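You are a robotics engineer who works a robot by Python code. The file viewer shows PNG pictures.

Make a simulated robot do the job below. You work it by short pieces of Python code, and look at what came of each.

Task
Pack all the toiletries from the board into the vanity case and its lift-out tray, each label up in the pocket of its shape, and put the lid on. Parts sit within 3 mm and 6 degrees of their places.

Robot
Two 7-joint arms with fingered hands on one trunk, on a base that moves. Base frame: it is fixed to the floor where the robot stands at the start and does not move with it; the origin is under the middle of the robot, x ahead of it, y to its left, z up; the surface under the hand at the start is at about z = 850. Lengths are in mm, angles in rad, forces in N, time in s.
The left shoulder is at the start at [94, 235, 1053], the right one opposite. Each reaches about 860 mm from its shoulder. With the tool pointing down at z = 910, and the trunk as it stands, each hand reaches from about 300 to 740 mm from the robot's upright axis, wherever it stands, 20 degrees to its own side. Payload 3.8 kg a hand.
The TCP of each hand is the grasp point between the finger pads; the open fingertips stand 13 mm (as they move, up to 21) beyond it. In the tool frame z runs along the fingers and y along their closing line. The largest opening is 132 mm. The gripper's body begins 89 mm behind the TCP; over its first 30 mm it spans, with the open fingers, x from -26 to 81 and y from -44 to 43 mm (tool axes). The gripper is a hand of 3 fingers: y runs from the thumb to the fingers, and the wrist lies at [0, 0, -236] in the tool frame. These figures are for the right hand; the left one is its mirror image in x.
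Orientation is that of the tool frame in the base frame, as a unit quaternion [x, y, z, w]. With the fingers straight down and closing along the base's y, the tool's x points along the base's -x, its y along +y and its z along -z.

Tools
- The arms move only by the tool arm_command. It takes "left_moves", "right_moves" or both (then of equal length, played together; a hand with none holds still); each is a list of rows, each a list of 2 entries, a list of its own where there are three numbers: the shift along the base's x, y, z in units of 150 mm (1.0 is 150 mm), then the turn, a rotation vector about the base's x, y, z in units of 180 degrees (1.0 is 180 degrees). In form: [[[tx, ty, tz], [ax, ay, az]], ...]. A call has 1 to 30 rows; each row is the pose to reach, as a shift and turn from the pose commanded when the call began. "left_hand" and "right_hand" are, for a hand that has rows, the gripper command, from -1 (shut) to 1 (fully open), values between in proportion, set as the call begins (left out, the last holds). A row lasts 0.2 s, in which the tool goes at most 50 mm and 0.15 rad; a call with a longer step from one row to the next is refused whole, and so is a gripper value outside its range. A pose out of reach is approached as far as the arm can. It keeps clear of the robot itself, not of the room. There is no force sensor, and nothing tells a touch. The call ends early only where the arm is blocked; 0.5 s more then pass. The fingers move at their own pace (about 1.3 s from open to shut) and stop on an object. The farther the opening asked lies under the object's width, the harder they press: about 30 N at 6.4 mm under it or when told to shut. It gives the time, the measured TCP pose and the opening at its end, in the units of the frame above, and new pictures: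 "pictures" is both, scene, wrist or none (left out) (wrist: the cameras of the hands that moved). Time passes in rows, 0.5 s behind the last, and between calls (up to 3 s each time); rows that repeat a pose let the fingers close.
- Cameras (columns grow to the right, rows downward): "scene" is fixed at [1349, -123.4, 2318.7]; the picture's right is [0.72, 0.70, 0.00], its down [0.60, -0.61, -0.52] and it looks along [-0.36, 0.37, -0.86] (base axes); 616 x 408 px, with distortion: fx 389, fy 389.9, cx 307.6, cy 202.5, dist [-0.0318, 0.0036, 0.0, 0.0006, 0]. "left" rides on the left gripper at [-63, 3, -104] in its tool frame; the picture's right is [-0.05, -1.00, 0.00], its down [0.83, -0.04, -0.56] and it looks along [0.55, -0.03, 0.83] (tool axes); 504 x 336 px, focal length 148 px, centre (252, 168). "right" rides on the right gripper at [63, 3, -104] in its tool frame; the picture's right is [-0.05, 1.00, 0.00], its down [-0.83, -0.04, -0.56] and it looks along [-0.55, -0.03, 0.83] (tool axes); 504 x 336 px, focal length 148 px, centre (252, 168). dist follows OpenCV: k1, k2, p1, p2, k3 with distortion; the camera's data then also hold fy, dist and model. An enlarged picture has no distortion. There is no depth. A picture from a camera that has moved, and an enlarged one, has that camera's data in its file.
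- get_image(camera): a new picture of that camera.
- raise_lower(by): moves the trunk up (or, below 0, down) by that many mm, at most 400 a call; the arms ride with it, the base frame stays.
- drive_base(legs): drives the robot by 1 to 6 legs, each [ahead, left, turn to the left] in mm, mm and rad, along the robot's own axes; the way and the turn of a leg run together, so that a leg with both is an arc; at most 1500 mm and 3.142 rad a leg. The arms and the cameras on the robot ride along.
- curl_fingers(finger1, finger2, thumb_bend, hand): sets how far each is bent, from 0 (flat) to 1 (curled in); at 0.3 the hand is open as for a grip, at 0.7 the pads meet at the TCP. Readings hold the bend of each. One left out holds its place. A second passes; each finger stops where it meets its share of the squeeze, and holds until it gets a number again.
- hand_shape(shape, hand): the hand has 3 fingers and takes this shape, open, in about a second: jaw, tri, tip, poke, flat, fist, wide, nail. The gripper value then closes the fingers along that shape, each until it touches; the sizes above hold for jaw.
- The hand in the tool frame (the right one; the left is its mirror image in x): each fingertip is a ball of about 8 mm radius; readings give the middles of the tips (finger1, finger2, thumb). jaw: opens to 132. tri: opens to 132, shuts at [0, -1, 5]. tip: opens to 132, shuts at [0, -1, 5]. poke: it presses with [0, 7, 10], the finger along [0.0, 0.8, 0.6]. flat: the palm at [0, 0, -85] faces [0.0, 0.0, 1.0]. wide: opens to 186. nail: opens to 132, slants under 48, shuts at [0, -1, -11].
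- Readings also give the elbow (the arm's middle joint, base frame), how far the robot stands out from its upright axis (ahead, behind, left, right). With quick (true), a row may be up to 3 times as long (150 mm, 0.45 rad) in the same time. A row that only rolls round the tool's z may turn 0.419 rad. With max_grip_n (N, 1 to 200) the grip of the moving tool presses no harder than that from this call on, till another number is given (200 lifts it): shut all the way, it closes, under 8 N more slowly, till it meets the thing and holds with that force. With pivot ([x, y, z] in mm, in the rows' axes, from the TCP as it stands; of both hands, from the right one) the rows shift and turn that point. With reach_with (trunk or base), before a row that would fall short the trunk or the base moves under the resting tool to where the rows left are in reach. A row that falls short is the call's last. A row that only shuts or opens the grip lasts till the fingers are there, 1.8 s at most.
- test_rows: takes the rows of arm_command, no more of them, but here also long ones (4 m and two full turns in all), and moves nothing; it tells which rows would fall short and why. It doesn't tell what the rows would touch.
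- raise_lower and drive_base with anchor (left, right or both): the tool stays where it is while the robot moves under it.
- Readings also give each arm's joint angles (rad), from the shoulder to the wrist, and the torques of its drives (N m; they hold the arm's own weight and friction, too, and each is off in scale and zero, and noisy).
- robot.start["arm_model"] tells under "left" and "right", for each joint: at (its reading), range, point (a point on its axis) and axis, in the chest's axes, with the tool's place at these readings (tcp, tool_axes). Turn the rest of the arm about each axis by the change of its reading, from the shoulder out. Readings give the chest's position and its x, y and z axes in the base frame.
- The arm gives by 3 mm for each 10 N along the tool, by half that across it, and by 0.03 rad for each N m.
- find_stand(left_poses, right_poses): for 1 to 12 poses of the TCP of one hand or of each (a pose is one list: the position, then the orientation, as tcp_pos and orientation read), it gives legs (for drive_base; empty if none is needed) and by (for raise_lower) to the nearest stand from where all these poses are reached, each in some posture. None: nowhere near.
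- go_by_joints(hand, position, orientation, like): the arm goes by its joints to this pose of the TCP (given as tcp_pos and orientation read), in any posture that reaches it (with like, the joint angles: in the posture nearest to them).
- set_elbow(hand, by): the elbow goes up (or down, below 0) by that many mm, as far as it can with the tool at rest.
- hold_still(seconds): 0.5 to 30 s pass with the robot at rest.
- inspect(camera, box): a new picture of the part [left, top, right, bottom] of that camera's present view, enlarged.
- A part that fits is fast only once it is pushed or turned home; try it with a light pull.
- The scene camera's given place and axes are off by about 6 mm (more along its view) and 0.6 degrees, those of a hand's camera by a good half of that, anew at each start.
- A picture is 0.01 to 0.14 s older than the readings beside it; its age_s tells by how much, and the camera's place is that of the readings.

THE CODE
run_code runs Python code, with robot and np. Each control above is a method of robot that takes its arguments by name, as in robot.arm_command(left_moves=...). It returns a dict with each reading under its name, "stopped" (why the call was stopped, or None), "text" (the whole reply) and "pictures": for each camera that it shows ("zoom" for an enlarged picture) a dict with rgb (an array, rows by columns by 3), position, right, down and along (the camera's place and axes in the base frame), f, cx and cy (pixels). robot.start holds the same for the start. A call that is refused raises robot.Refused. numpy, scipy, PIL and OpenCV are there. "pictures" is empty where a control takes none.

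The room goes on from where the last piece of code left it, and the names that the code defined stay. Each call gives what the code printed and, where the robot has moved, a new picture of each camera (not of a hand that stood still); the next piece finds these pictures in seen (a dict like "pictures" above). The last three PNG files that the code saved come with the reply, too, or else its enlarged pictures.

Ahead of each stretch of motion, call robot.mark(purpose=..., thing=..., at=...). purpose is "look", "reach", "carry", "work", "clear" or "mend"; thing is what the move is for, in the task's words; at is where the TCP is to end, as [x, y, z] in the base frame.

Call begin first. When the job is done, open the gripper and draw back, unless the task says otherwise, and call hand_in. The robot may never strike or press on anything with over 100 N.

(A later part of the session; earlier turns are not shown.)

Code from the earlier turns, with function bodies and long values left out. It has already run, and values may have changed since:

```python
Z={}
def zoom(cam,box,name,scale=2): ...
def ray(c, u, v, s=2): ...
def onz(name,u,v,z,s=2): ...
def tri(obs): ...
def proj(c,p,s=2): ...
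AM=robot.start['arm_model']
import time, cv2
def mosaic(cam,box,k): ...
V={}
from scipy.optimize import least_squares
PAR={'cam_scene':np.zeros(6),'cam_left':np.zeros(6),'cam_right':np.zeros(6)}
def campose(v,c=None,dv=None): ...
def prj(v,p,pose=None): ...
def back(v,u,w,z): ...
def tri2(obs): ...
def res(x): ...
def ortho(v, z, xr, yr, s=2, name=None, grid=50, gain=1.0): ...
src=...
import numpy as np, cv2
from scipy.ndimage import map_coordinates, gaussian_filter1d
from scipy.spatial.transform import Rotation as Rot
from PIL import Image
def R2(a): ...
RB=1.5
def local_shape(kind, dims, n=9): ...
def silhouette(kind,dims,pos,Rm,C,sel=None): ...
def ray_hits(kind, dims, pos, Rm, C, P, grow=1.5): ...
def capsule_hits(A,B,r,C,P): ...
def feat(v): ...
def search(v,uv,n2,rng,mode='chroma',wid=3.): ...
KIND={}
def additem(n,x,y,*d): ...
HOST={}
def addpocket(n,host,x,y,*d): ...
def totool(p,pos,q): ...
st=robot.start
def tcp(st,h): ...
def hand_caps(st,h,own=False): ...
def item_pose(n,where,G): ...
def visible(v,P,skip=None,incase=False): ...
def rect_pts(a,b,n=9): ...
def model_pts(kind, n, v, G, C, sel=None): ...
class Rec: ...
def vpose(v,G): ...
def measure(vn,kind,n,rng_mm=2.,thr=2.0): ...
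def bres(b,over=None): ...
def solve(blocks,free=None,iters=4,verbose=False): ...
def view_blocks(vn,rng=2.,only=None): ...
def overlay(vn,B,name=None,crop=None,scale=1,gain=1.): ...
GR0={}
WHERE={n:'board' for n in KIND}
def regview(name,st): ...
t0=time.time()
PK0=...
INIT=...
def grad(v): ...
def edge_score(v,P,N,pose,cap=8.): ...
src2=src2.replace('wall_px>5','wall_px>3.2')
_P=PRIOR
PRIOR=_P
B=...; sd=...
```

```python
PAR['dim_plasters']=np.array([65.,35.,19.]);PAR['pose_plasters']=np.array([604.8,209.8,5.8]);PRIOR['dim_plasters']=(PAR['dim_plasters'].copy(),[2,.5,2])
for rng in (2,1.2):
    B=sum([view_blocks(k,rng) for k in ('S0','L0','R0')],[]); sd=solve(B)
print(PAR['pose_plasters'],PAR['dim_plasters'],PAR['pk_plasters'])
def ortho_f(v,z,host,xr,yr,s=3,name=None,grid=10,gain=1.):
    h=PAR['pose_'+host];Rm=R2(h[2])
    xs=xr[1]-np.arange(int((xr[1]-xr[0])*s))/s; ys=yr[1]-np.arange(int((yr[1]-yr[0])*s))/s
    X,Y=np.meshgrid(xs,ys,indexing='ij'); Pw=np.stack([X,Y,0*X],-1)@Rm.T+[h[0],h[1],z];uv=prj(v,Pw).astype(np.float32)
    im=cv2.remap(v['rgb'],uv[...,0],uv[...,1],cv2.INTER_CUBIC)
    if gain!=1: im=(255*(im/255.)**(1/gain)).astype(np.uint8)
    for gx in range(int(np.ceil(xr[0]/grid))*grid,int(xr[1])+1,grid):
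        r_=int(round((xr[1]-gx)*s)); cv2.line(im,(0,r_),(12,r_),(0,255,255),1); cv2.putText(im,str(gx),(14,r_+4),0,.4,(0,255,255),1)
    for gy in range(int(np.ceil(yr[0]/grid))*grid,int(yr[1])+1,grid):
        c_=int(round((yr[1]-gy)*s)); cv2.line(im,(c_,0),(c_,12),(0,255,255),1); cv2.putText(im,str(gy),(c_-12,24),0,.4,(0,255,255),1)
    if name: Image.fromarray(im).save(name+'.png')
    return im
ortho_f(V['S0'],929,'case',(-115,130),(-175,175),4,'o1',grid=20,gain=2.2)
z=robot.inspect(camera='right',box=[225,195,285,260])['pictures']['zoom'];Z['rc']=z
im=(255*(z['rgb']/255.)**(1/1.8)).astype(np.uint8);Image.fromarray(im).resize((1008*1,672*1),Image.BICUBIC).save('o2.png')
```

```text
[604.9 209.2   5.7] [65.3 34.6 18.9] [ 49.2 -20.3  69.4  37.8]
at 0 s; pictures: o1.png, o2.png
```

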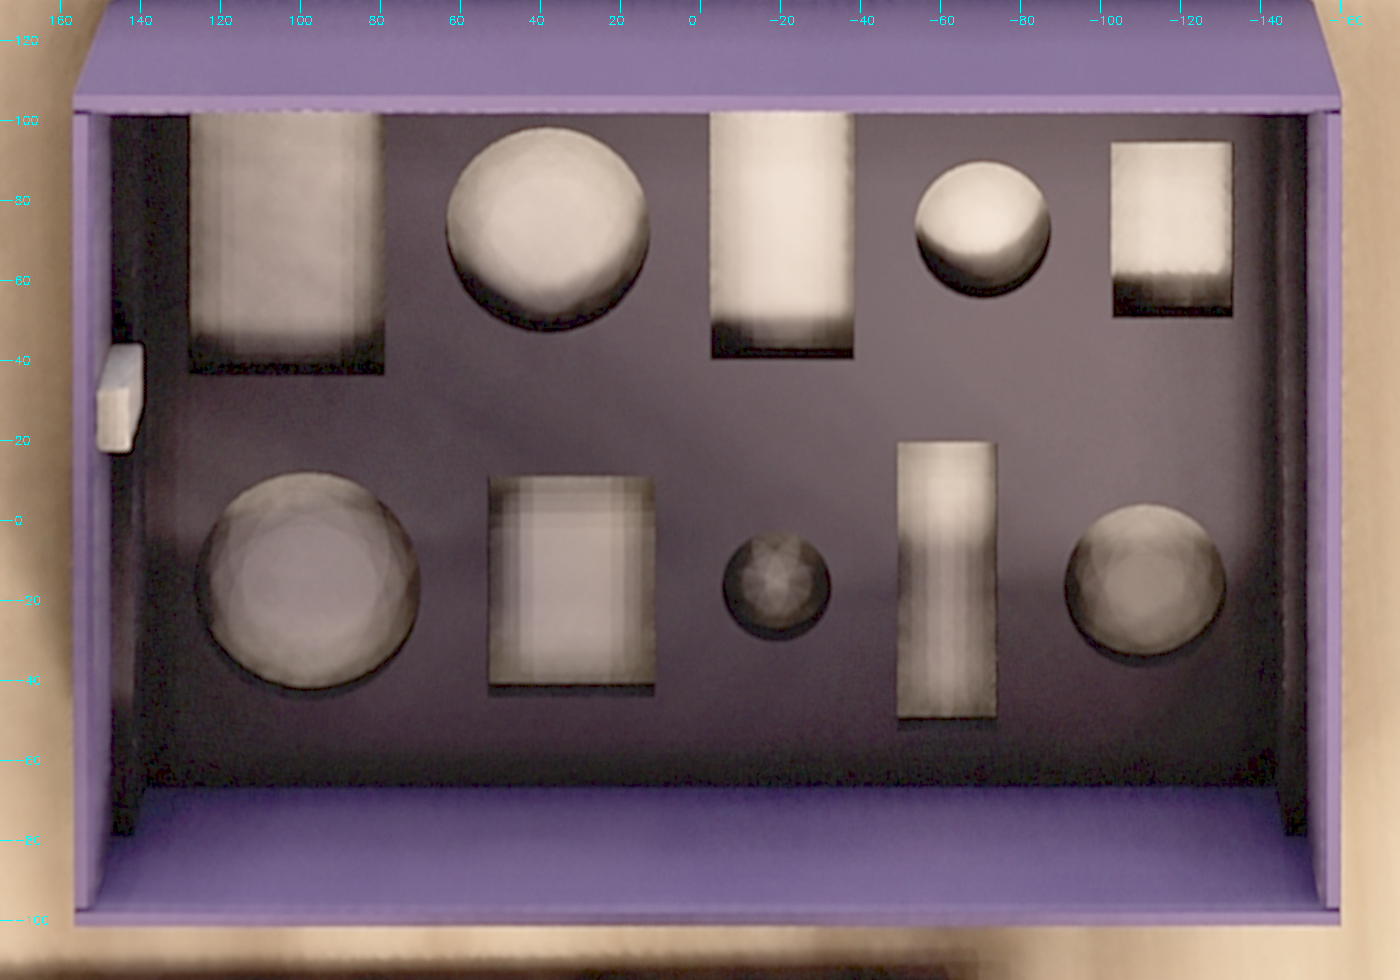

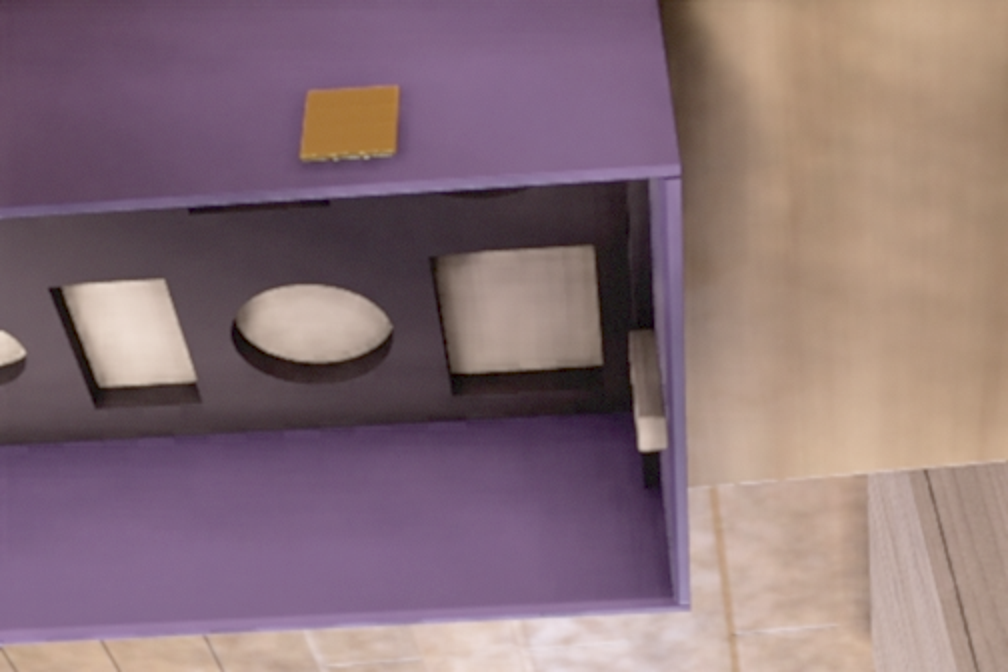

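```python
# recentre the case frame
dlt=np.array([2.4,-1.7]);h=PAR['pose_case'];h[:2]+=(R2(h[2])@[*dlt,0])[:2]
for n in HOST:
    if HOST[n]=='case': PAR['pk_'+n][:2]-=dlt; PRIOR['pk_'+n]=(PAR['pk_'+n].copy(),1.5)
PAR['dim_case']=np.array([207.5,316.6,929.]);PRIOR['dim_case']=(PAR['dim_case'].copy(),[.5,.5,2]);PRIOR['pose_case']=(h.copy(),[5,5,2,4])
PAR['pk_plasters'][[0,2]]=[45.6,67.3];PRIOR['pk_plasters']=(PAR['pk_plasters'].copy(),1.)
PAR['depth_tray']=np.array([8.]);PAR['depth_case']=np.array([8.])
def pk_world(n):
    h=PAR['pose_'+HOST[n]];return np.array([h[0],h[1],h[3]])+R2(h[2])@[*PAR['pk_'+n][:2],0]
CH0=np.array([45.7-2.2*0,0.8,1048.9]);CA0=np.array(robot.start['chest axes']).T
def fk(h,q):
    m=AM[h];R=np.eye(3);t=np.zeros(3);pts=[];axs=[]
    for i in range(7):
        p=np.array(m['point'][i]);a=np.array(m['axis'][i]);a=a/np.linalg.norm(a)
        pts.append(R@p+t);axs.append(R@a)
        Ri=Rot.from_rotvec(a*(q[i]-m['at'][i])).as_matrix()
        t=R@(p-Ri@p)+t;R=R@Ri
    return R@np.array(m['tcp'])+t,R@np.array(m['tool_axes']).T,np.array(pts),np.array(axs)
p,R,pts,_=fk('left',robot.start['left_joint angles']);print(CA0@p+CH0,CA0@R,CA0@pts[3]+CH0)
def ik(h,p,Rt,q0,it=40):
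    q=np.array(q0,float);lo,hi=np.array(AM[h]['range']).T
    for _ in range(it):
        x,R,pts,axs=fk(h,q);e=np.concatenate([p-x,300*Rot.from_matrix(Rt@R.T).as_rotvec()])
        if np.abs(e).max()<.3: break
        J=np.concatenate([np.cross(axs,x-pts).T,300*axs.T])
        act=np.ones(7)
        for _ in range(2):
            Ja=J*act;dq=Ja.T@np.linalg.solve(Ja@Ja.T+25*np.eye(6),e)
            act=act*~(((q>=hi-1e-3)&(dq>0))|((q<=lo+1e-3)&(dq<0)))
        dq*=min(1,.4/np.abs(dq).max());q=np.clip(q+dq,lo,hi)
    return q,np.abs(e).max(),pts
def TR(yaw,pitch=0): return (Rot.from_euler('z',yaw,degrees=True)*Rot.from_euler('y',-pitch,degrees=True)*Rot.from_quat([0,1,0,0])).as_matrix()
def to_robot(p,yaw,stand):
    Rm=R2(stand[2]);return (np.array(p)-[stand[0],stand[1],0])@Rm,yaw-stand[2]
def test_at(h,stand,p,yaw):
    pr,yr=to_robot(p,yaw,stand);cur=np.array(robot.start[h+'_tcp_pos'])
    yr=(yr+180)%360-180
    r=robot.test_rows(**{h+'_moves':[[list((pr-cur)/150),[0,0,yr/180]]]});return r['text'].split('\n')[0]
stand=(150,-185,-15)
for n in KIND:
    p=[*PAR['pose_'+n][:2],870];print(n,to_robot(p,0,stand)[0],test_at('left',stand,p,5.8))
for n in ('soap','floss','mints','powder'):
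    p=[*pk_world(n)[:2],872];print('pk',n,to_robot(p,0,stand)[0],test_at('left',stand,p,2))
print(test_at('left',stand,[762,397,885],95),test_at('left',stand,[506,-44,895],92))
```

```text
[563.8 242.7 961.7] [[-1.  0. -0.]
 [ 0.  1.  0.]
 [ 0.  0. -1.]] [ 351.8  425.4 1093.6]
shadows [217.2 816.4 870. ] every row is in reach
buffer [248.3 734.2 870. ] every row is in reach
soap [279.6 651.8 870. ] every row is in reach
liner [309.7 571.9 870. ] every row is in reach
plasters [337.4 498.5 870. ] every row is in reach
lenses [111.3 787.9 870. ] every row is in reach
powder [136.6 721.6 870. ] left hand would fall short: row 1 (row 1: joint 2 at its end (1 is at the shoulder); short by 144.0 mm and 0.07 rad; another posture of the arm reaches the last pose; with reach_with the robot looks for a place from which the rows are in reach)
liptint [159.5 660.5 870. ] left hand would fall short: row 1 (row 1: joint 2 at its end (1 is at the shoulder); short by 124.0 mm and 0.07 rad; another posture of the arm reaches the last pose; with reach_with the robot looks for a place from which the rows are in reach)
swabs [180.  606.4 870. ] left hand would fall short: row 1 (row 1: joint 2 at its end (1 is at the shoulder); short by 96.0 mm and 0.07 rad; another posture of the arm reaches the last pose; with reach_with the robot looks for a place from which the rows are in reach)
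rouge [205.4 539.4 870. ] left hand would fall short: row 1 (row 1: joint 2 at its end (1 is at the shoulder); short by 59.0 mm and 0.052 rad; another posture of the arm reaches the last pose; with reach_with the robot looks for a place from which the rows are in reach)
nightbalm [232.5 467.8 870. ] left hand would fall short: row 1 (row 1: joint 2 at its end (1 is at the shoulder); short by 16.0 mm and 0.017 rad; another posture of the arm reaches the last pose; with reach_with the robot looks for a place from which the rows are in reach)
lipbalm [ 37.  757.9 870. ] left hand would fall short: row 1 (row 1: joint 2 at its end (1 is at the shoulder); short by 298.0 mm and 0.14 rad; another posture of the arm reaches the last pose; with reach_with the robot looks for a place from which the rows are in reach)
pins [ 57.8 704.3 870. ] left hand would fall short: row 1 (row 1: joint 2 at its end (1 is at the shoulder); short by 262.0 mm and 0.122 rad; another posture of the arm reaches the last pose; with reach_with the robot looks for a place from which the rows are in reach)
earplugs [ 77.1 653.9 870. ] left hand would fall short: row 1 (row 1: joint 2 at its end (1 is at the shoulder); short by 230.0 mm and 0.122 rad; another posture of the arm reaches the last pose; with reach_with the robot looks for a place from which the rows are in reach)
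brows [ 98.3 598.1 870. ] left hand would fall short: row 1 (row 1: joint 2 at its end (1 is at the shoulder); short by 194.0 mm and 0.122 rad; another posture of the arm reaches the last pose; with reach_with the robot looks for a place from which the rows are in reach)
floss [119.7 541.  870. ] left hand would fall short: row 1 (row 1: joint 2 at its end (1 is at the shoulder); short by 155.0 mm and 0.105 rad; another posture of the arm reaches the last pose; with reach_with the robot looks for a place from which the rows are in reach)
glitter [139.1 490.5 870. ] left hand would fall short: row 1 (row 1: joint 2, 4 at its end (1 is at the shoulder); short by 119.0 mm and 0.087 rad; another posture of the arm reaches the last pose; with reach_with the robot looks for a place from which the rows are in reach)
mints [160.1 434.6 870. ] left hand would fall short: row 1 (row 1: joint 2, 4 at its end (1 is at the shoulder); short by 124.0 mm and 0.105 rad; the last pose is in reach with the trunk moved by -100.0 mm; with reach_with the robot looks for a place from which the rows are in reach)
pk soap [596.7 342.6 872. ] every row is in reach
pk floss [665.4 120.6 872. ] every row is in reach
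pk mints [574.1 100.  872. ] every row is in reach
pk powder [509.8 309.9 872. ] every row is in reach
every row is in reach left hand would fall short: row 1 (row 1: joint 4, 6 at its end (1 is at the shoulder); short by 14.0 mm and 0.087 rad; another posture of the arm reaches the last pose; with reach_with the robot looks for a place from which the rows are in reach)
at 0 s; pictures: scene
```

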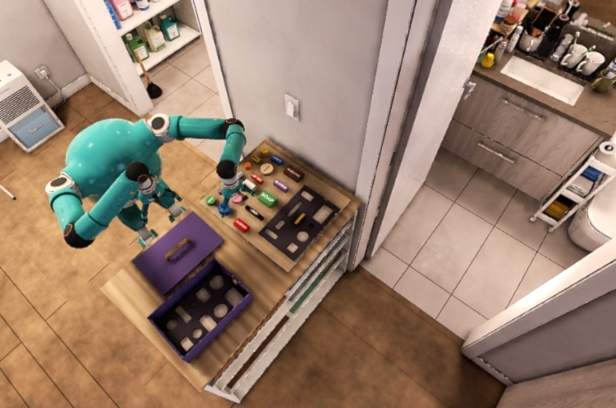

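```python
import re
def rows_ok(h,pts,yaw=0):
    cur=np.array(robot.start[h+'_tcp_pos'])
    r=robot.test_rows(**{h+'_moves':[[list((np.array(p)-cur)/150),[0,0,(yaw if np.isscalar(yaw) else yaw[i])/180]] for i,p in enumerate(pts)]})
    t=r['text'].split('\n')[0]
    if 'every row' in t: return len(pts),''
    m=re.search(r'row (\d+): ([^;]*)',t); return int(m.group(1))-1,m.group(2)
t0=time.time()
for b in range(-70,101,10):
    u=np.array([np.cos(np.radians(b)),np.sin(np.radians(b)),0]);S=np.array([94,235,870.])
    pre=[S+520*np.array([np.cos(np.radians(a)),np.sin(np.radians(a)),0]) for a in np.linspace(0,b,5)[1:]]
    ro=list(range(530,640,10));ri=list(range(500,170,-20))
    n1,w1=rows_ok('left',pre+[S+r*u for r in ro]);n2,w2=rows_ok('left',pre+[S+r*u for r in ri])
    print(b,'out',ro[n1-5] if n1>4 else None,w1[:40],'| in',ri[n2-5] if n2>4 else None,w2[:50])
print(time.time()-t0)
```

```text
-70 out None the arm would meet the other arm | in None the arm would meet the other arm
-60 out None the arm would meet the other arm | in None the arm would meet the other arm
-50 out None the arm would meet the other arm | in None the arm would meet the other arm
-40 out None the arm would meet the other arm | in None the arm would meet the other arm
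-30 out 590 the arm would meet the other arm | in 500 the arm would meet the other arm
-20 out 620 the arm is stretched | in 440 the arm would meet the other arm
-10 out 620 the arm is stretched | in 240 joint 4, 6 at its end (1 is at the shoulder)
0 out 620 the arm is stretched | in 240 joint 4 at its end (1 is at the shoulder)
10 out 620 the arm is stretched | in 240 joint 4 at its end (1 is at the shoulder)
20 out 620 the arm is stretched | in 240 joint 4 at its end (1 is at the shoulder)
30 out 620 the arm is stretched | in 240 joint 2, 4 at its end (1 is at the shoulder)
40 out 620 the arm is stretched | in 240 joint 2, 4 at its end (1 is at the shoulder)
50 out 620 the arm is stretched | in 240 joint 2, 4 at its end (1 is at the shoulder)
60 out 620 the arm is stretched | in 320 joint 2 at its end (1 is at the shoulder)
70 out 620 the arm is stretched | in 400 joint 2 at its end (1 is at the shoulder)
80 out 620 the arm is stretched | in 460 joint 2 at its end (1 is at the shoulder)
90 out 620 joint 3, 7 at its end (1 is at the shoul | in 480 joint 2, 7 at its end (1 is at the shoulder)
100 out None joint 2, 7 at its end (1 is at the shoul | in None joint 2, 7 at its end (1 is at the shoulder)
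31.06826877593994
at 0 s; pictures: scene
```

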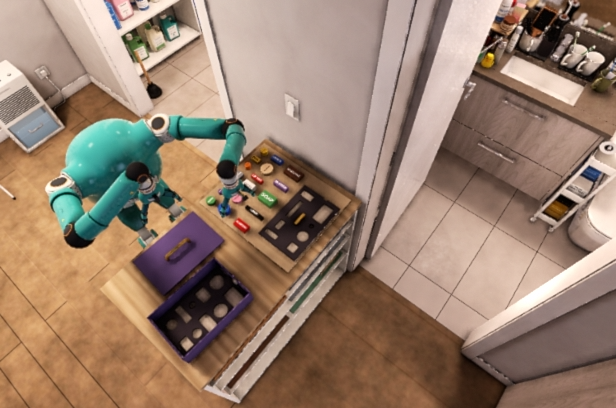

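```python
V['Lb']=mosaic('left',[230,205,370,300],6);regview('Lb',robot.start)
V['Sb']=mosaic('scene',[60,110,200,250],6);regview('Sb',robot.start)
for k in('Lb','Sb'):
    im=(255*(V[k]['rgb']/255.)**(1/1.4)).astype(np.uint8);Image.fromarray(im).resize((int(im.shape[1]*1.5),int(im.shape[0]*1.5)),Image.BICUBIC).save(k+'.png')
print('table edge',back(V['R0'],0,204,851),back(V['R0'],1075,1,851),back(V['L0'],1600,856,851),back(V['S0'],935,21,851),back(V['S0'],1515,402,851))
```

```text
table edge [ 395.1 -234.6  851. ] [347.4 244.4 851. ] [386.4 -91.9 851. ] [316.9 605.3 851. ] [886.9 659.4 851. ]
at 0 s; pictures: Lb.png, Sb.png
```

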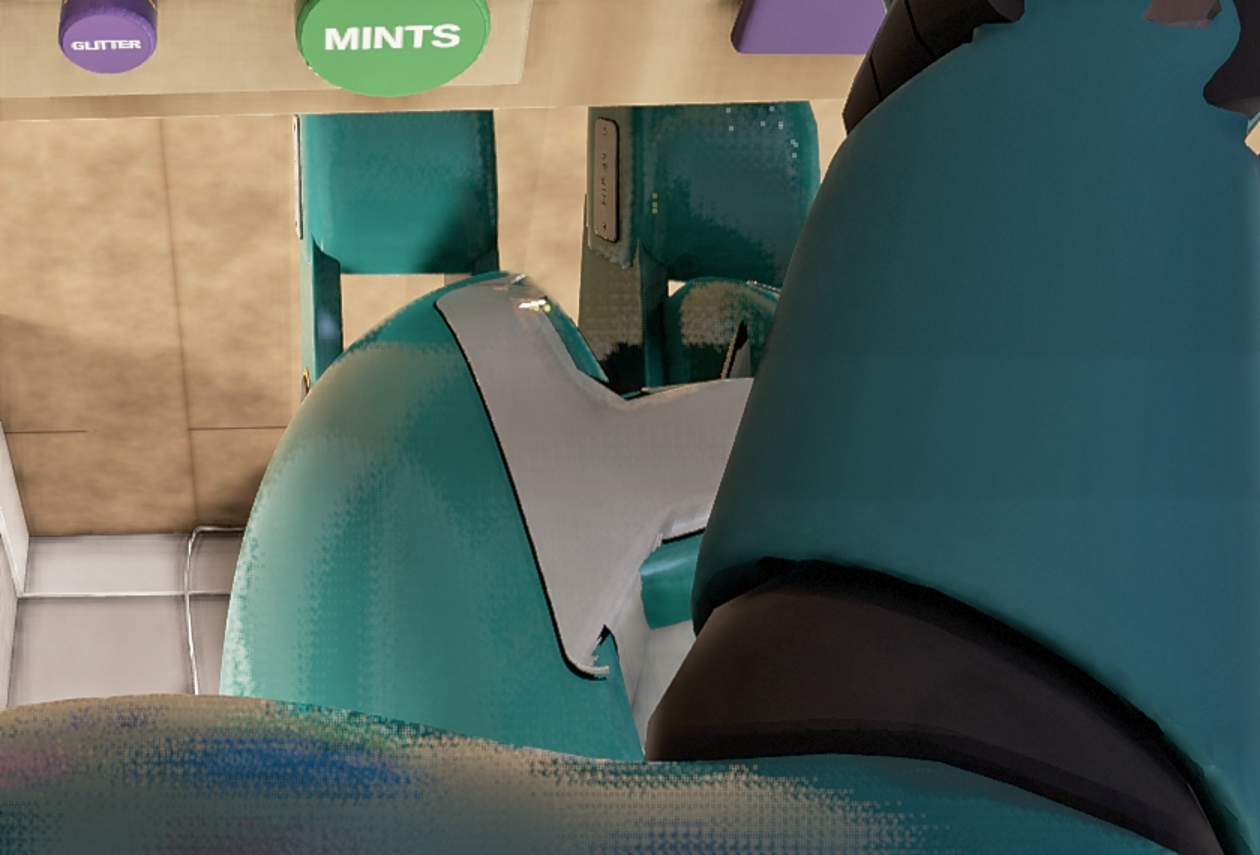

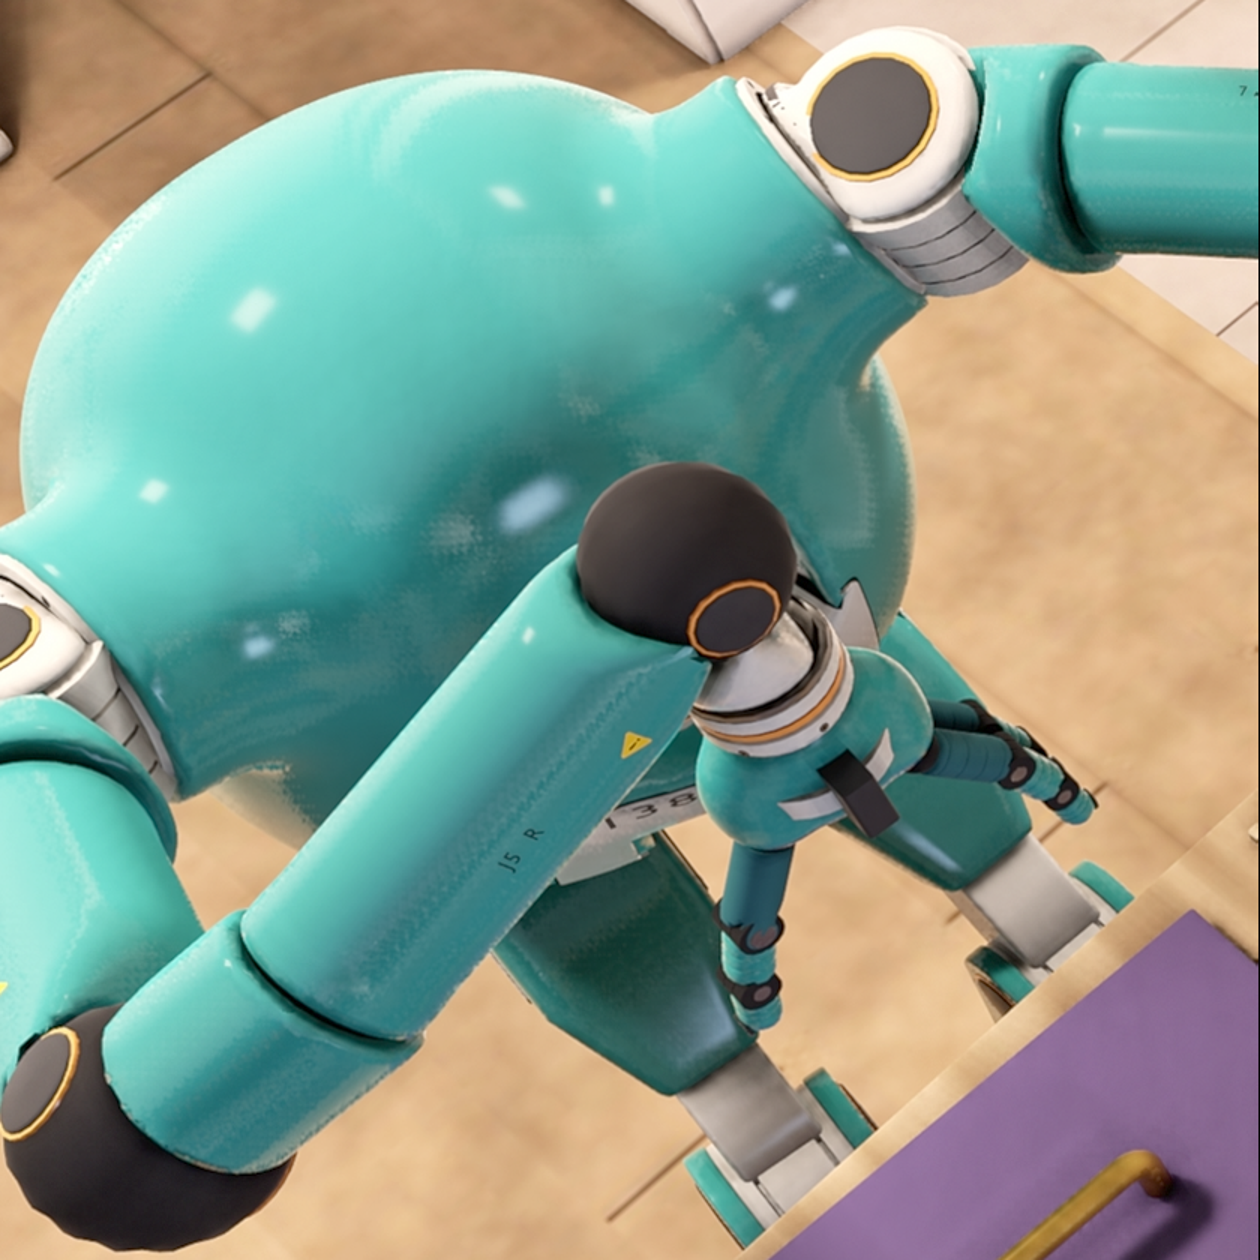

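```python
print('plate tip',tri2([('Lb',600/1.5,677/1.5),('Sb',855/1.5,580/1.5)]))
def ony(v,u,w,y):
    o,R=campose(v); d=R@np.array([(u-v['cx'])/v['f'],(w-v['cy'])/v['f'],1]); return o+d*(y-o[1])/d[1]
for y in (90,102,115): print(y,'knee',ony(V['Sb'],995/1.5,862/1.5,y),ony(V['Sb'],1075/1.5,942/1.5,y),'L thigh',ony(V['Lb'],400/1.5,112/1.5,y),ony(V['Lb'],420/1.5,272/1.5,y))
# both knees as mirror images
def f(x):
    return np.concatenate([prj(V['Sb'],[x[0],x[1],x[2]])*1.5-[995,862],prj(V['Sb'],[x[0],-x[1],x[2]])*1.5-[713,1070]])
s=least_squares(f,[0,100,400]);print(s.x,s.fun)
def f(x):
    return np.concatenate([prj(V['Sb'],[x[0],x[1],x[2]])*1.5-[1075,942],prj(V['Sb'],[x[0],-x[1],x[2]])*1.5-[790,1163]])
s=least_squares(f,[0,100,400]);print(s.x,s.fun)
print(ony(V['Sb'],650/1.5,812/1.5,-20),ony(V['Sb'],650/1.5,812/1.5,0))
```

```text
plate tip (array([150.9,  96.8, 896.9]), [2.3, 2.3])
90 knee [119.7  90.  597.3] [201.9  90.  606.9] L thigh [-20.5  90.  552.6] [-29.4  90.  649. ]
102 knee [ 50.2 102.  499.9] [137. 102. 510.] L thigh [ 29.8 102.  592.2] [ 21.6 102.  681.2]
115 knee [-25.1 115.  394.4] [ 66.7 115.  405.1] L thigh [ 84.3 115.  635.1] [ 76.9 115.  716. ]
[ 84.7  96.  548.8] [-0.3 -0.4  0.3  0.4]
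[160.2  97.8 542.8] [ 1.1  1.5 -1.1 -1.4]
[-204.8  -20.   407.8] [-510.9    0.    31.4]
at 0 s; pictures: none, as the robot has not moved
```

```python
for r in (615,625,635,660,690):
    print(r,test_at('left',(0,0,0),[94+r,235,870],0))
print(test_at('left',(0,0,0),[94+600,235,960],0))
print(test_at('left',(0,0,0),[94+600,235,985],0))
def stand_for(S,h):
    b=np.array([*S,0.])-R2(h)@[94,235,0];return (b[0],b[1],h)
def edge_gap(st):
    n=R2(5.7)[:,0];return (np.array([347.4,244.4,0])-[st[0],st[1],0])@n
ST1=stand_for((268,-40),6);print(ST1,edge_gap(ST1))
def chain(stand,pts,yaws,h='left'):
    P=[to_robot(p,0,stand)[0] for p in pts];n,w=rows_ok(h,P,[y-stand[2] for y in yaws]);return (n,len(pts),w)
CASE=[n for n in HOST if HOST[n]=='case']
for n in CASE+['glitter']:
    p=PAR['pose_'+n][:2];k=pk_world(n)[:2]
    for yaw in (6,96):
        pts=[[700,50,960],[*p,915],[*p,868],[*p,930],[700,60,965]]+([[*k,955],[*k,868]] if n!='glitter' else [])
        print(n,yaw,chain(ST1,pts,[yaw]*len(pts)))
print(rows_ok('right',[[330,-350,1050]],60),rows_ok('right',[[330,-350,1050]],90))
```

```text
615 every row is in reach
625 left hand would fall short: row 1 (row 1: the arm is stretched; short by 3.0 mm and 0.0 rad; the last pose is in reach with the trunk moved by -50.0 mm; with reach_with the robot looks for a place from which the rows are in reach)
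635 left hand would fall short: row 1 (row 1: the arm is stretched; short by 15.0 mm and 0.0 rad; no clear posture reaches the last pose from here; it does with the base 100.0 mm ahead and 0.0 to the left; it does with the tool turned by [0.0, -0.262, 0.0] rad about the base axes; with reach_with the robot looks for a place from which the rows are in reach)
660 left hand would fall short: row 1 (row 1: the arm is stretched; short by 42.0 mm and 0.0 rad; no clear posture reaches the last pose from here; it does with the base 100.0 mm ahead and 0.0 to the left; it does with the tool turned by [0.0, -0.524, 0.0] rad about the base axes; with reach_with the robot looks for a place from which the rows are in reach)
690 left hand would fall short: row 1 (row 1: the arm is stretched; short by 77.0 mm and 0.0 rad; no clear posture reaches the last pose from here; it does with the base 200.0 mm ahead and 0.0 to the left; it does with the tool turned by [0.0, -0.524, 0.0] rad about the base axes; with reach_with the robot looks for a place from which the rows are in reach)
every row is in reach
every row is in reach
(np.float64(199.0791307032809), np.float64(-283.53832095870365), 6) 200.02220905288678
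soap 6 (7, 7, '')
soap 96 (7, 7, '')
nightbalm 6 (7, 7, '')
nightbalm 96 (7, 7, '')
plasters 6 (7, 7, '')
plasters 96 (7, 7, '')
lipbalm 6 (7, 7, '')
lipbalm 96 (7, 7, '')
floss 6 (7, 7, '')
floss 96 (7, 7, '')
powder 6 (7, 7, '')
powder 96 (7, 7, '')
swabs 6 (7, 7, '')
swabs 96 (7, 7, '')
earplugs 6 (7, 7, '')
earplugs 96 (7, 7, '')
buffer 6 (7, 7, '')
buffer 96 (7, 7, '')
mints 6 (7, 7, '')
mints 96 (7, 7, '')
glitter 6 (5, 5, '')
glitter 96 (5, 5, '')
(1, '') (1, '')
at 0 s; pictures: scene
```

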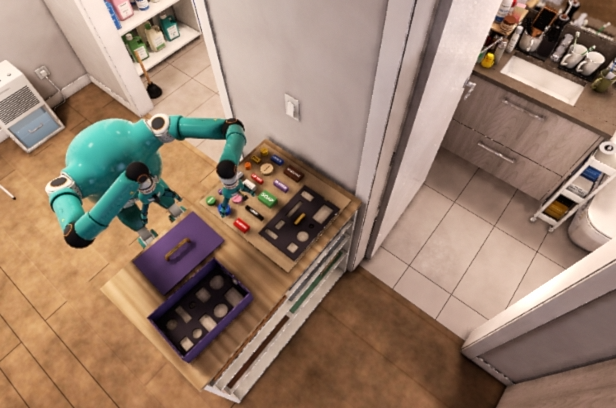

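```python
print('white leg',onz('s_robot',63,424,0))
src3=r'''
ST={k:x for k,x in robot.start.items() if k not in('pictures','text')}
LOG=[]
def upd(r):
    global ST
    ST={k:x for k,x in r.items() if k not in('pictures','text')}
    if r.get('stopped'): print('STOPPED',r['stopped'])
    return r
def yaw_of(R): return np.degrees(np.arctan2(-R[1,0],-R[0,0]))
def tilt_of(R): return np.degrees(Rot.from_matrix(R@TR(yaw_of(R)).T).as_rotvec()[:2])
def show(h='left'):
    p,R=tcp(ST,h)
    with np.printoptions(precision=2): print(h,'t',ST['t'],'tcp',p,'yaw %.2f'%yaw_of(R),'tilt',tilt_of(R),'w',ST[h+'_grip_width'],'tips',ST[h+'_fingertips'],'bend',ST[h+'_bend'],'q',np.array(ST[h+'_joint angles']),'elbow',ST[h+'_elbow'])
def smooth_path(pts,rad):
    # polyline with rounded corners, dense
    pts=[np.array(p,float) for p in pts];out=[pts[0]]
    for i in range(1,len(pts)-1):
        a,b,c=pts[i-1:i+2];la,lc=np.linalg.norm(b-a),np.linalg.norm(c-b);r=rad[i-1] if np.ndim(rad) else rad
        ra=min(r,la*(.5 if i>1 else .8));rc=min(r,lc*(.5 if i<len(pts)-2 else .8))
        p0=b+(a-b)/max(la,1e-9)*ra;p1=b+(c-b)/max(lc,1e-9)*rc
        out+=list(np.linspace(out[-1],p0,40)[1:])
        t=np.linspace(0,1,30)[1:,None];out+=list((1-t)**2*p0+2*t*(1-t)*b+t*t*p1)
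    out+=list(np.linspace(out[-1],pts[-1],40)[1:]);return np.array(out)
def make_rows(h,pts,Rt=None,rad=40,vmax=46,v0=10,v1=6,acc=14,turn=(0.,1.),n=None,p0=None,R0=None,dyaw=None):
    p,R=tcp(ST,h)
    if p0 is not None: p=np.array(p0,float)
    if R0 is not None: R=R0
    D=smooth_path([p]+list(pts),rad);s=np.concatenate([[0],np.cumsum(np.linalg.norm(np.diff(D,axis=0),axis=1)+1e-9)]);L=s[-1]
    rv=np.zeros(3) if Rt is None else Rot.from_matrix(Rt@R.T).as_rotvec()
    if dyaw is not None and abs(dyaw)>170 and np.sign(rv[2])!=np.sign(dyaw): rv=rv*(1-2*np.pi/np.linalg.norm(rv))
    ang=np.linalg.norm(rv);g=np.linspace(0,L,600)
    u=np.clip((g/L-turn[0])/(turn[1]-turn[0]),0,1);e=.15
    w=np.clip(np.minimum(u,1-u)/e,0,1);fr=np.cumsum(w);fr=fr/fr[-1]
    vel=np.minimum(vmax,np.minimum(np.sqrt(v0**2+2*acc*g),np.sqrt(v1**2+2*acc*.6*(L-g))))
    dt=np.maximum(np.diff(g)/vel[1:],np.diff(fr)*ang/.142);T=np.concatenate([[0],np.cumsum(dt)])
    N=max(int(np.ceil(T[-1])),1) if n is None else n
    tt=np.linspace(0,T[-1],N+1)[1:];ss=np.interp(tt,T,g);ff=np.interp(tt,T,fr)
    P=np.stack([np.interp(ss,s,D[:,k]) for k in range(3)],1)
    return [[[float(x) for x in (q-p)/150],[float(x) for x in rv*f/np.pi]] for q,f in zip(P,ff)]
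def gval(w): return float(np.clip(w/66-1,-1,1))
def go(pts,Rt=None,w=None,h='left',force=None,test=False,**kw):
    rows=make_rows(h,pts,Rt,**kw);a={h+'_moves':rows}
    if test: print(len(rows),robot.test_rows(**a)['text'].split('\n')[0]);return
    if w is not None: a[h+'_hand']=gval(w)
    if force is not None: a['max_grip_n']=force
    r=upd(robot.arm_command(**a));show(h);return r
def grip(w,force=None,h='left',rows=1):
    a={h+'_moves':[[[0,0,0],[0,0,0]]]*rows,h+'_hand':gval(w)}
    if force is not None: a['max_grip_n']=force
    r=upd(robot.arm_command(**a));show(h);return r
def snap(name,cam='left',box=None,k=4):
    if box is None: box=[0,0,504,252] if cam!='scene' else [110,135,365,385]
    V[name]=mosaic(cam,box,k);regview(name,ST);V[name]['alias']=dict(ALIAS);return V[name]
def save(name,out=None,scale=1,gain=1.,crop=None): overlay(name,[],out or name,crop=crop,scale=scale,gain=gain)
def mark(purpose,thing,at): robot.mark(purpose=purpose,thing=thing,at=[round(float(x),1) for x in at])
'''
open('mot.py','w').write(src3);exec(src3);ALIAS={}
tgt=[*PAR['pose_plasters'][:2],912.]
rr=make_rows('right',[[330,-350,1050]],TR(70));n=len(rr)
rl=make_rows('left',[[tgt[0],tgt[1],945],tgt],TR(5.8),rad=30,n=n)
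mark('reach','plasters',[tgt[0],tgt[1],882])
r=upd(robot.arm_command(left_moves=rl,right_moves=rr,left_hand=gval(54)));print(n);show();show('right');print(r['text'])
```

```text
white leg [-1151.7  -560.1     0. ]
13
left t 3.1 tcp [604.1 209.  913.1] yaw 5.96 tilt [-0.02  0.34] w 53.2 tips [[-11.2, 35.7, 5.6], [12.3, 34.4, 4.9], [-0.6, -35.6, 3.1]] bend [0.54, 0.54, 0.54] q [ 1.98  1.04 -1.12  1.35 -1.51  1.77 -0.7 ] elbow [374.3, 389.2, 1091.7]
right t 3.1 tcp [ 330.  -351.5 1053.3] yaw 69.64 tilt [0.19 0.13] w 131.8 tips [[12.6, 74.3, 5.0], [-12.4, 74.3, 5.0], [0.3, -75.2, 4.5]] bend [0.3, 0.3, 0.3] q [ 2.13  1.96 -0.94  2.14  2.2  -1.96 -1.94] elbow [135.4, -538.9, 1159.3]
t: 3.1
left_tcp_pos: [604.1, 209.0, 913.1]
left_orientation: [-0.052, 0.999, 0.0, -0.003]
left_grip_width: 53.2
left_shape: jaw
left_bend: [0.54, 0.54, 0.54]
left_fingertips: [[-11.2, 35.7, 5.6], [12.3, 34.4, 4.9], [-0.6, -35.6, 3.1]]
left_joint angles: [1.979, 1.042, -1.124, 1.351, -1.513, 1.766, -0.7]
left_joint torques: [16.03, 5.01, 5.5, 0.22, -0.08, -0.05, 0.05]
left_elbow: [374.3, 389.2, 1091.7]
right_tcp_pos: [330.0, -351.5, 1053.3]
right_orientation: [-0.571, 0.821, 0.002, 0.0]
right_grip_width: 131.8
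right_shape: jaw
right_bend: [0.3, 0.3, 0.3]
right_fingertips: [[12.6, 74.3, 5.0], [-12.4, 74.3, 5.0], [0.3, -75.2, 4.5]]
right_joint angles: [2.133, 1.957, -0.942, 2.14, 2.204, -1.958, -1.939]
right_joint torques: [4.73, -0.16, 3.29, -2.56, 0.01, -0.16, -0.05]
right_elbow: [135.4, -538.9, 1159.3]
left joints allow a turn about the tool's z of: [2.269, -3.665]
right joints allow a turn about the tool's z of: [4.887, -1.047]
trunk travel left (down, up): [-350.0, 132.0]
robot x, y, heading: [2.2, 2.1, -0.005]
stands out: [692.0, 280.0, 461.0, 612.0]
chest position: [46.1, 0.1, 1051.1]
chest axes: [[0.8754, 0.0, -0.4834], [0.0, 1.0, 0.0], [0.4834, 0.0, 0.8754]]
at 3 s; pictures: scene, right, left
```

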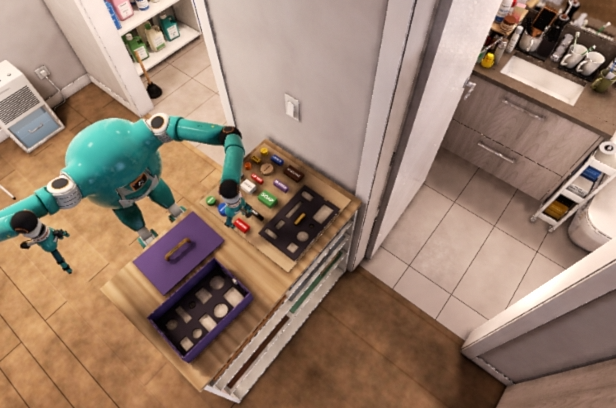

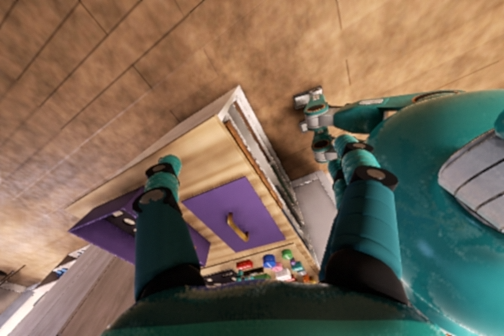

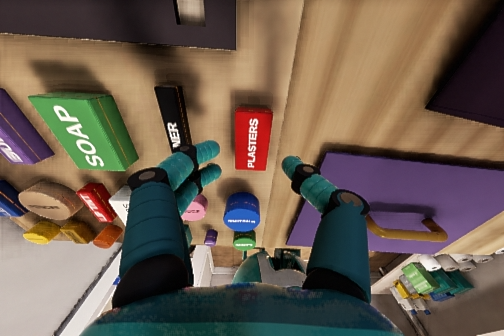

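```python
snap('L1');snap('R1','right',[190,60,504,280],4);snap('S1','scene',[190,135,330,260],6)
save('L1',scale=.75);save('R1',gain=1.3);save('S1',scale=1.6)
```

```text
at 3 s; pictures: L1.png, R1.png, S1.png
```

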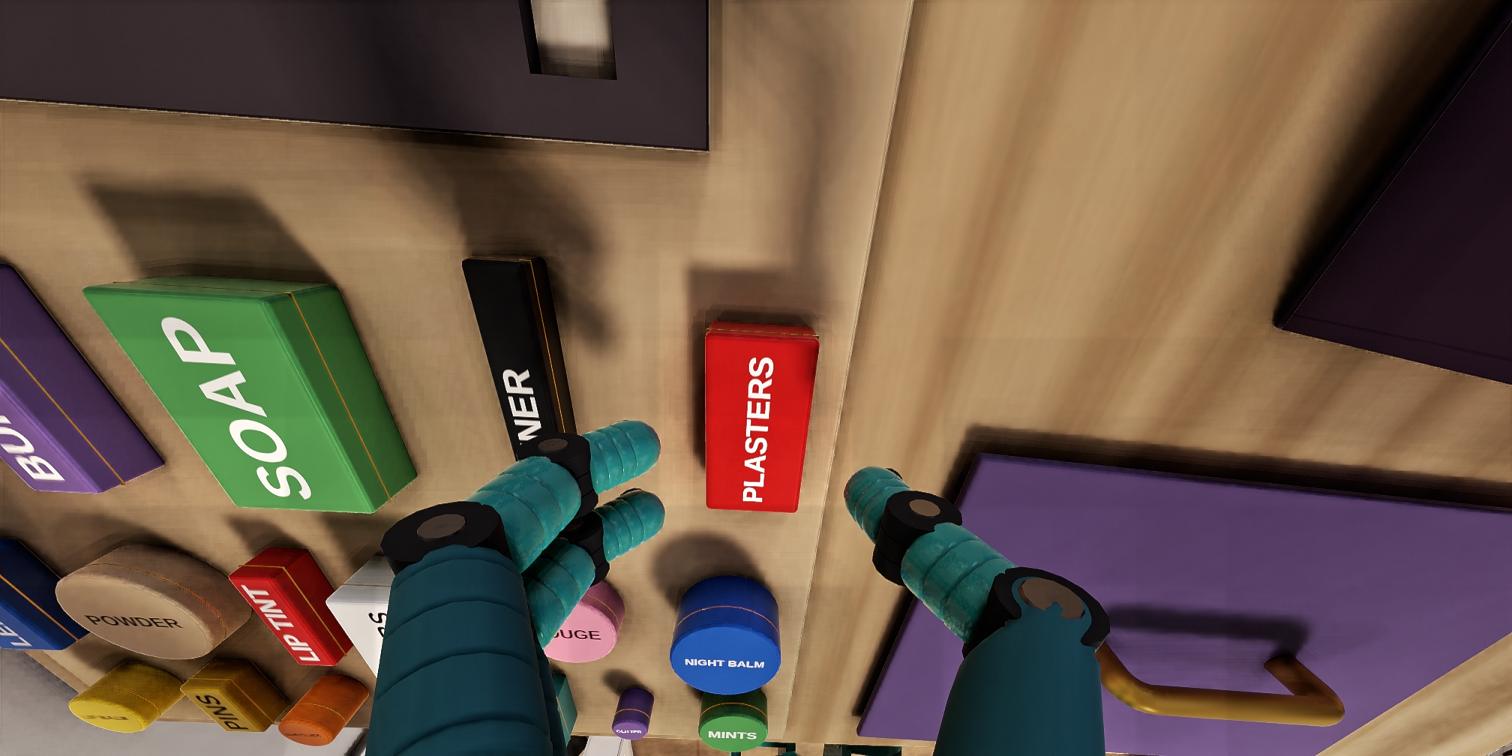

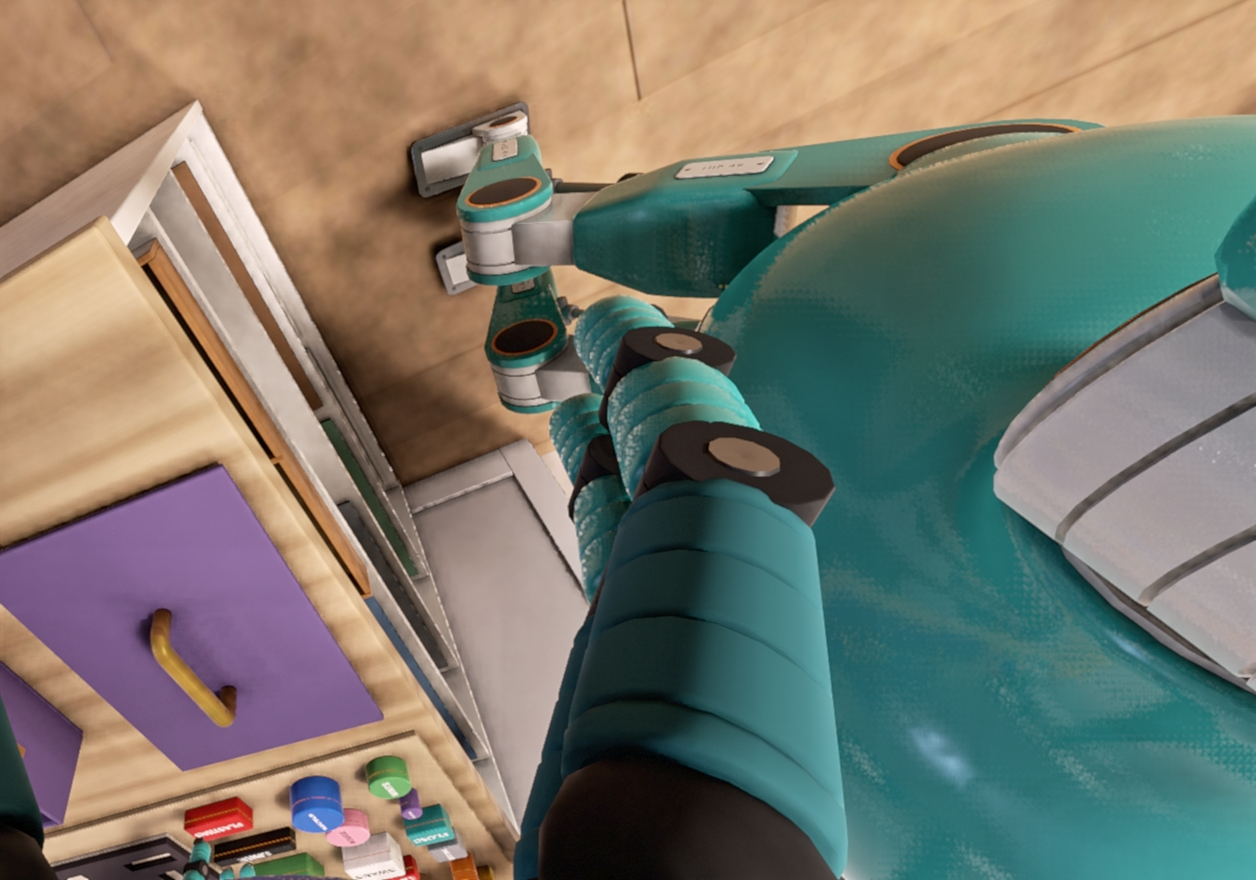

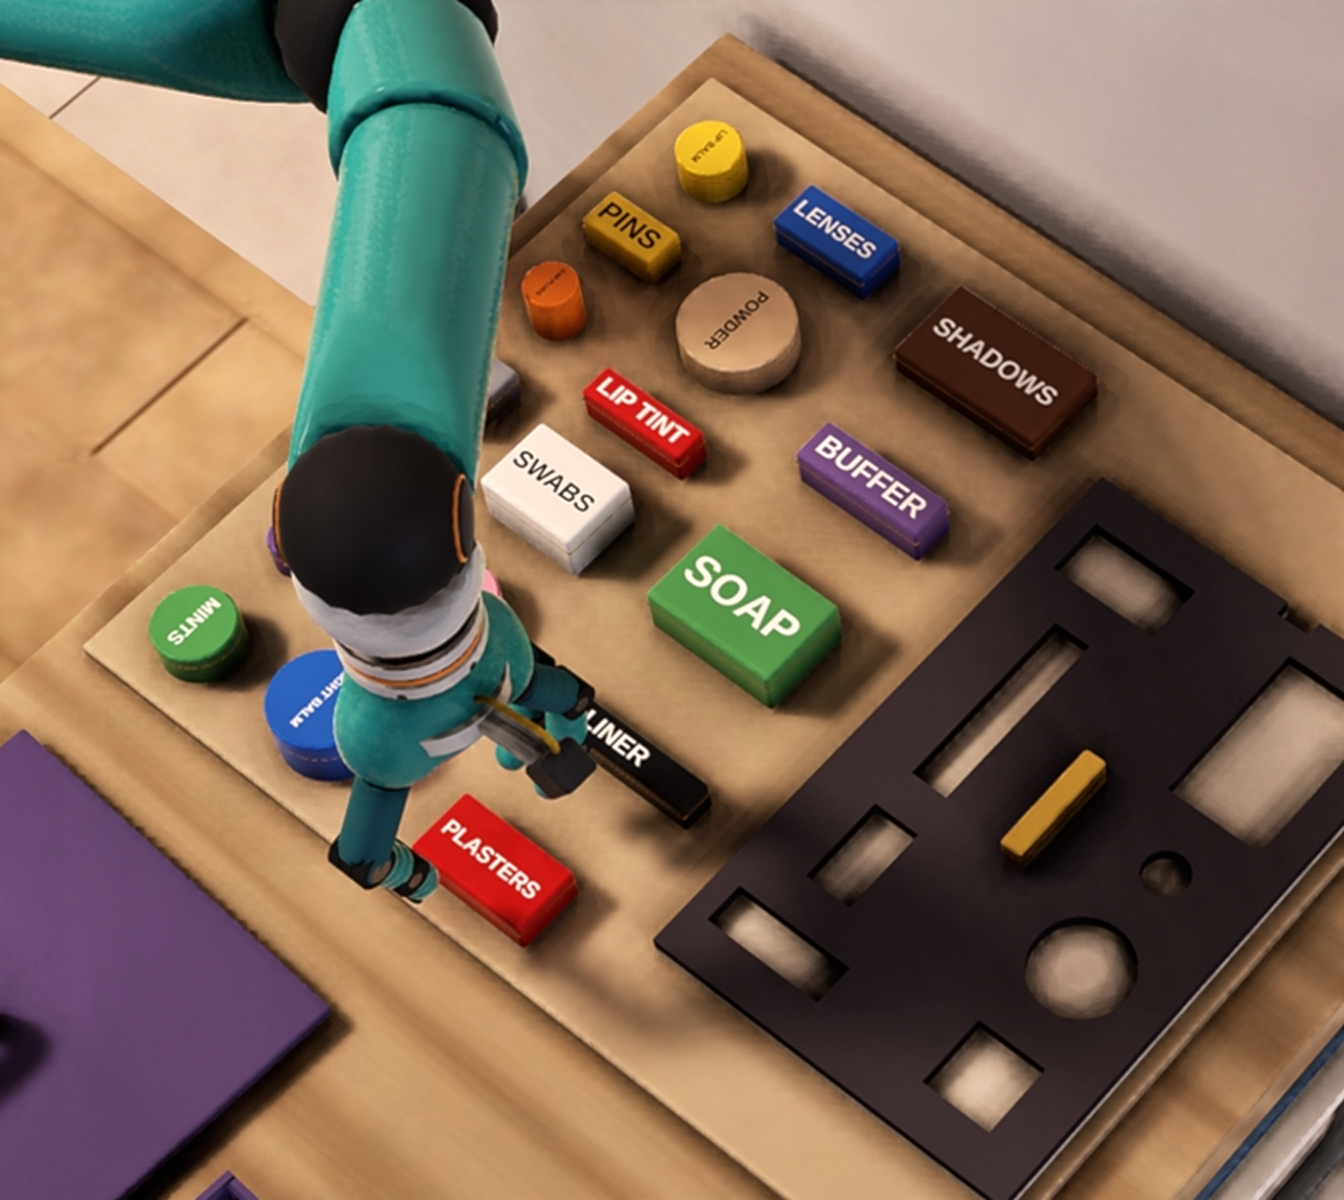

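```python
for rng in (2.5,1.5,1.):
    B=sum([view_blocks(k,rng) for k in ('S0','L0','R0','L1','S1','R1')],[]); sd=solve(B)
for k in ('cam_scene','cam_left','cam_right','zb','pose_tray','pose_case','pose_plasters','dim_plasters','dv_L0','dv_L1'): print(k,PAR[k],sd[k])
def tool_ray(vn,u,w,h='left'):
    v=V[vn];o,R=campose(v);d=R@np.array([(u-v['cx'])/v['f'],(w-v['cy'])/v['f'],1]);p,Rt=tcp(v['st'],h);return (o-p)@Rt,d@Rt
def on_x(vn,u,w,x,h='left'):
    o,d=tool_ray(vn,u,w,h);return o+d*(x-o[0])/d[0]
p,R=tcp(ST,'left')
for nm,a,b in [('th dist',(925,507),(415,882)),('th mid',(1051,594),(378,873)),('f mid',(441,525),(580,700))]:
    q,e=tri2([('L1',a[0]/.75,a[1]/.75),('S1',b[0]/1.6,b[1]/1.6)]);print(nm,(q-p)@R,e)
for x in(-9,-11):
    print('L1 thumb',x,on_x('L1',925/.75,507/.75,x),on_x('L1',1051/.75,594/.75,x),' L0',on_x('L0',1389,687,x),on_x('L0',1410,800,x))
    print('L1 fing',x-12,on_x('L1',552/.75,445/.75,x-12),on_x('L1',441/.75,525/.75,x-12),' L0',on_x('L0',596,597,x-12),on_x('L0',539,712,x-12))
im=overlay('L1',B,None)
for vn in('L1',):
    v=V[vn];p,R=tcp(v['st'],'left')
    for t in v['st']['left_fingertips']:
        c=p+R@np.array(t);C=campose(v)[0];d=(c-C)/np.linalg.norm(c-C);a=np.cross(d,[0,0,1.]);a/=np.linalg.norm(a);b=np.cross(d,a);th=np.linspace(0,6.28,40)[:,None]
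        cv2.polylines(im,[np.round(prj(v,c+8*(a*np.cos(th)+b*np.sin(th)))).astype(np.int32)],True,(255,255,0),1)
Image.fromarray(im[300:1000,450:1600]).save('o1.png')
# knee front from the right camera
for y in(-140,-60): print('knee',ony(V['R1'],458,205 if y<-100 else 265,y))
print(tri2([('R1',503,191),('Sb',690/1.5,1180/1.5)]))
```

```text
cam_scene [ -1.    1.1   8.3  -2.6 -13.5  -2.7] [2.5 2.5 1.9 1.4 1.5 1.5]
cam_left [ 1.3 -4.3 -3.8  2.8  1.5 -5.3] [0.8 0.9 1.  1.3 1.3 1.6]
cam_right [-2.2 -1.4 -1.1 -1.6  0.7  0.5] [0.8 0.9 1.  1.1 1.3 1.5]
zb [856.7] [1.]
pose_tray [764.  396.2   5.8 867.6] [1.  1.  0.2 1.1]
pose_case [ 775.1 -122.6    2.1  863.2] [0.9 0.8 0.2 1. ]
pose_plasters [606.2 208.4   6. ] [0.7 0.7 0.3]
dim_plasters [65.  35.1 19.4] [0.3 0.2 0.5]
dv_L0 [ 0.2 -0.3  0.7  0.2  0.3 -0.3] [0.3 0.3 0.3 1.  0.9 0.9]
dv_L1 [-0.1  0.1 -0.8  0.1 -0.2 -0.2] [0.3 0.3 0.3 1.  0.9 0.9]
th dist [ -8.5 -42.3 -12.8] [0.4, 0.4]
th mid [ -9.1 -56.8 -42.8] [0.1, 0.1]
f mid [-17.1  55.6 -40.8] [0.5, 0.5]
L1 thumb -9 [ -9.  -41.7 -14.2] [ -9.  -57.  -42.6]  L0 [ -9.  -68.8 -16.6] [ -9.  -56.5 -44.9]
L1 fing -21 [-21.   45.6 -14.6] [-21.   52.1 -45.1]  L0 [-21.   64.7 -20.6] [-21.   54.9 -49.2]
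L1 thumb -11 [-11.  -40.2 -17.2] [-11.  -55.  -44.8]  L0 [-11.  -66.3 -19.6] [-11.  -54.4 -46.9]
L1 fing -23 [-23.   43.8 -18.5] [-23.   50.  -47.7]  L0 [-23.   61.9 -24.3] [-23.   52.5 -51.6]
knee [ 132.8 -140.   372.4]
knee [147.7 -60.  365.7]
(array([  93.9, -156.1,  467.6]), [15.4, 15.4])
at 3 s; pictures: o1.png
```

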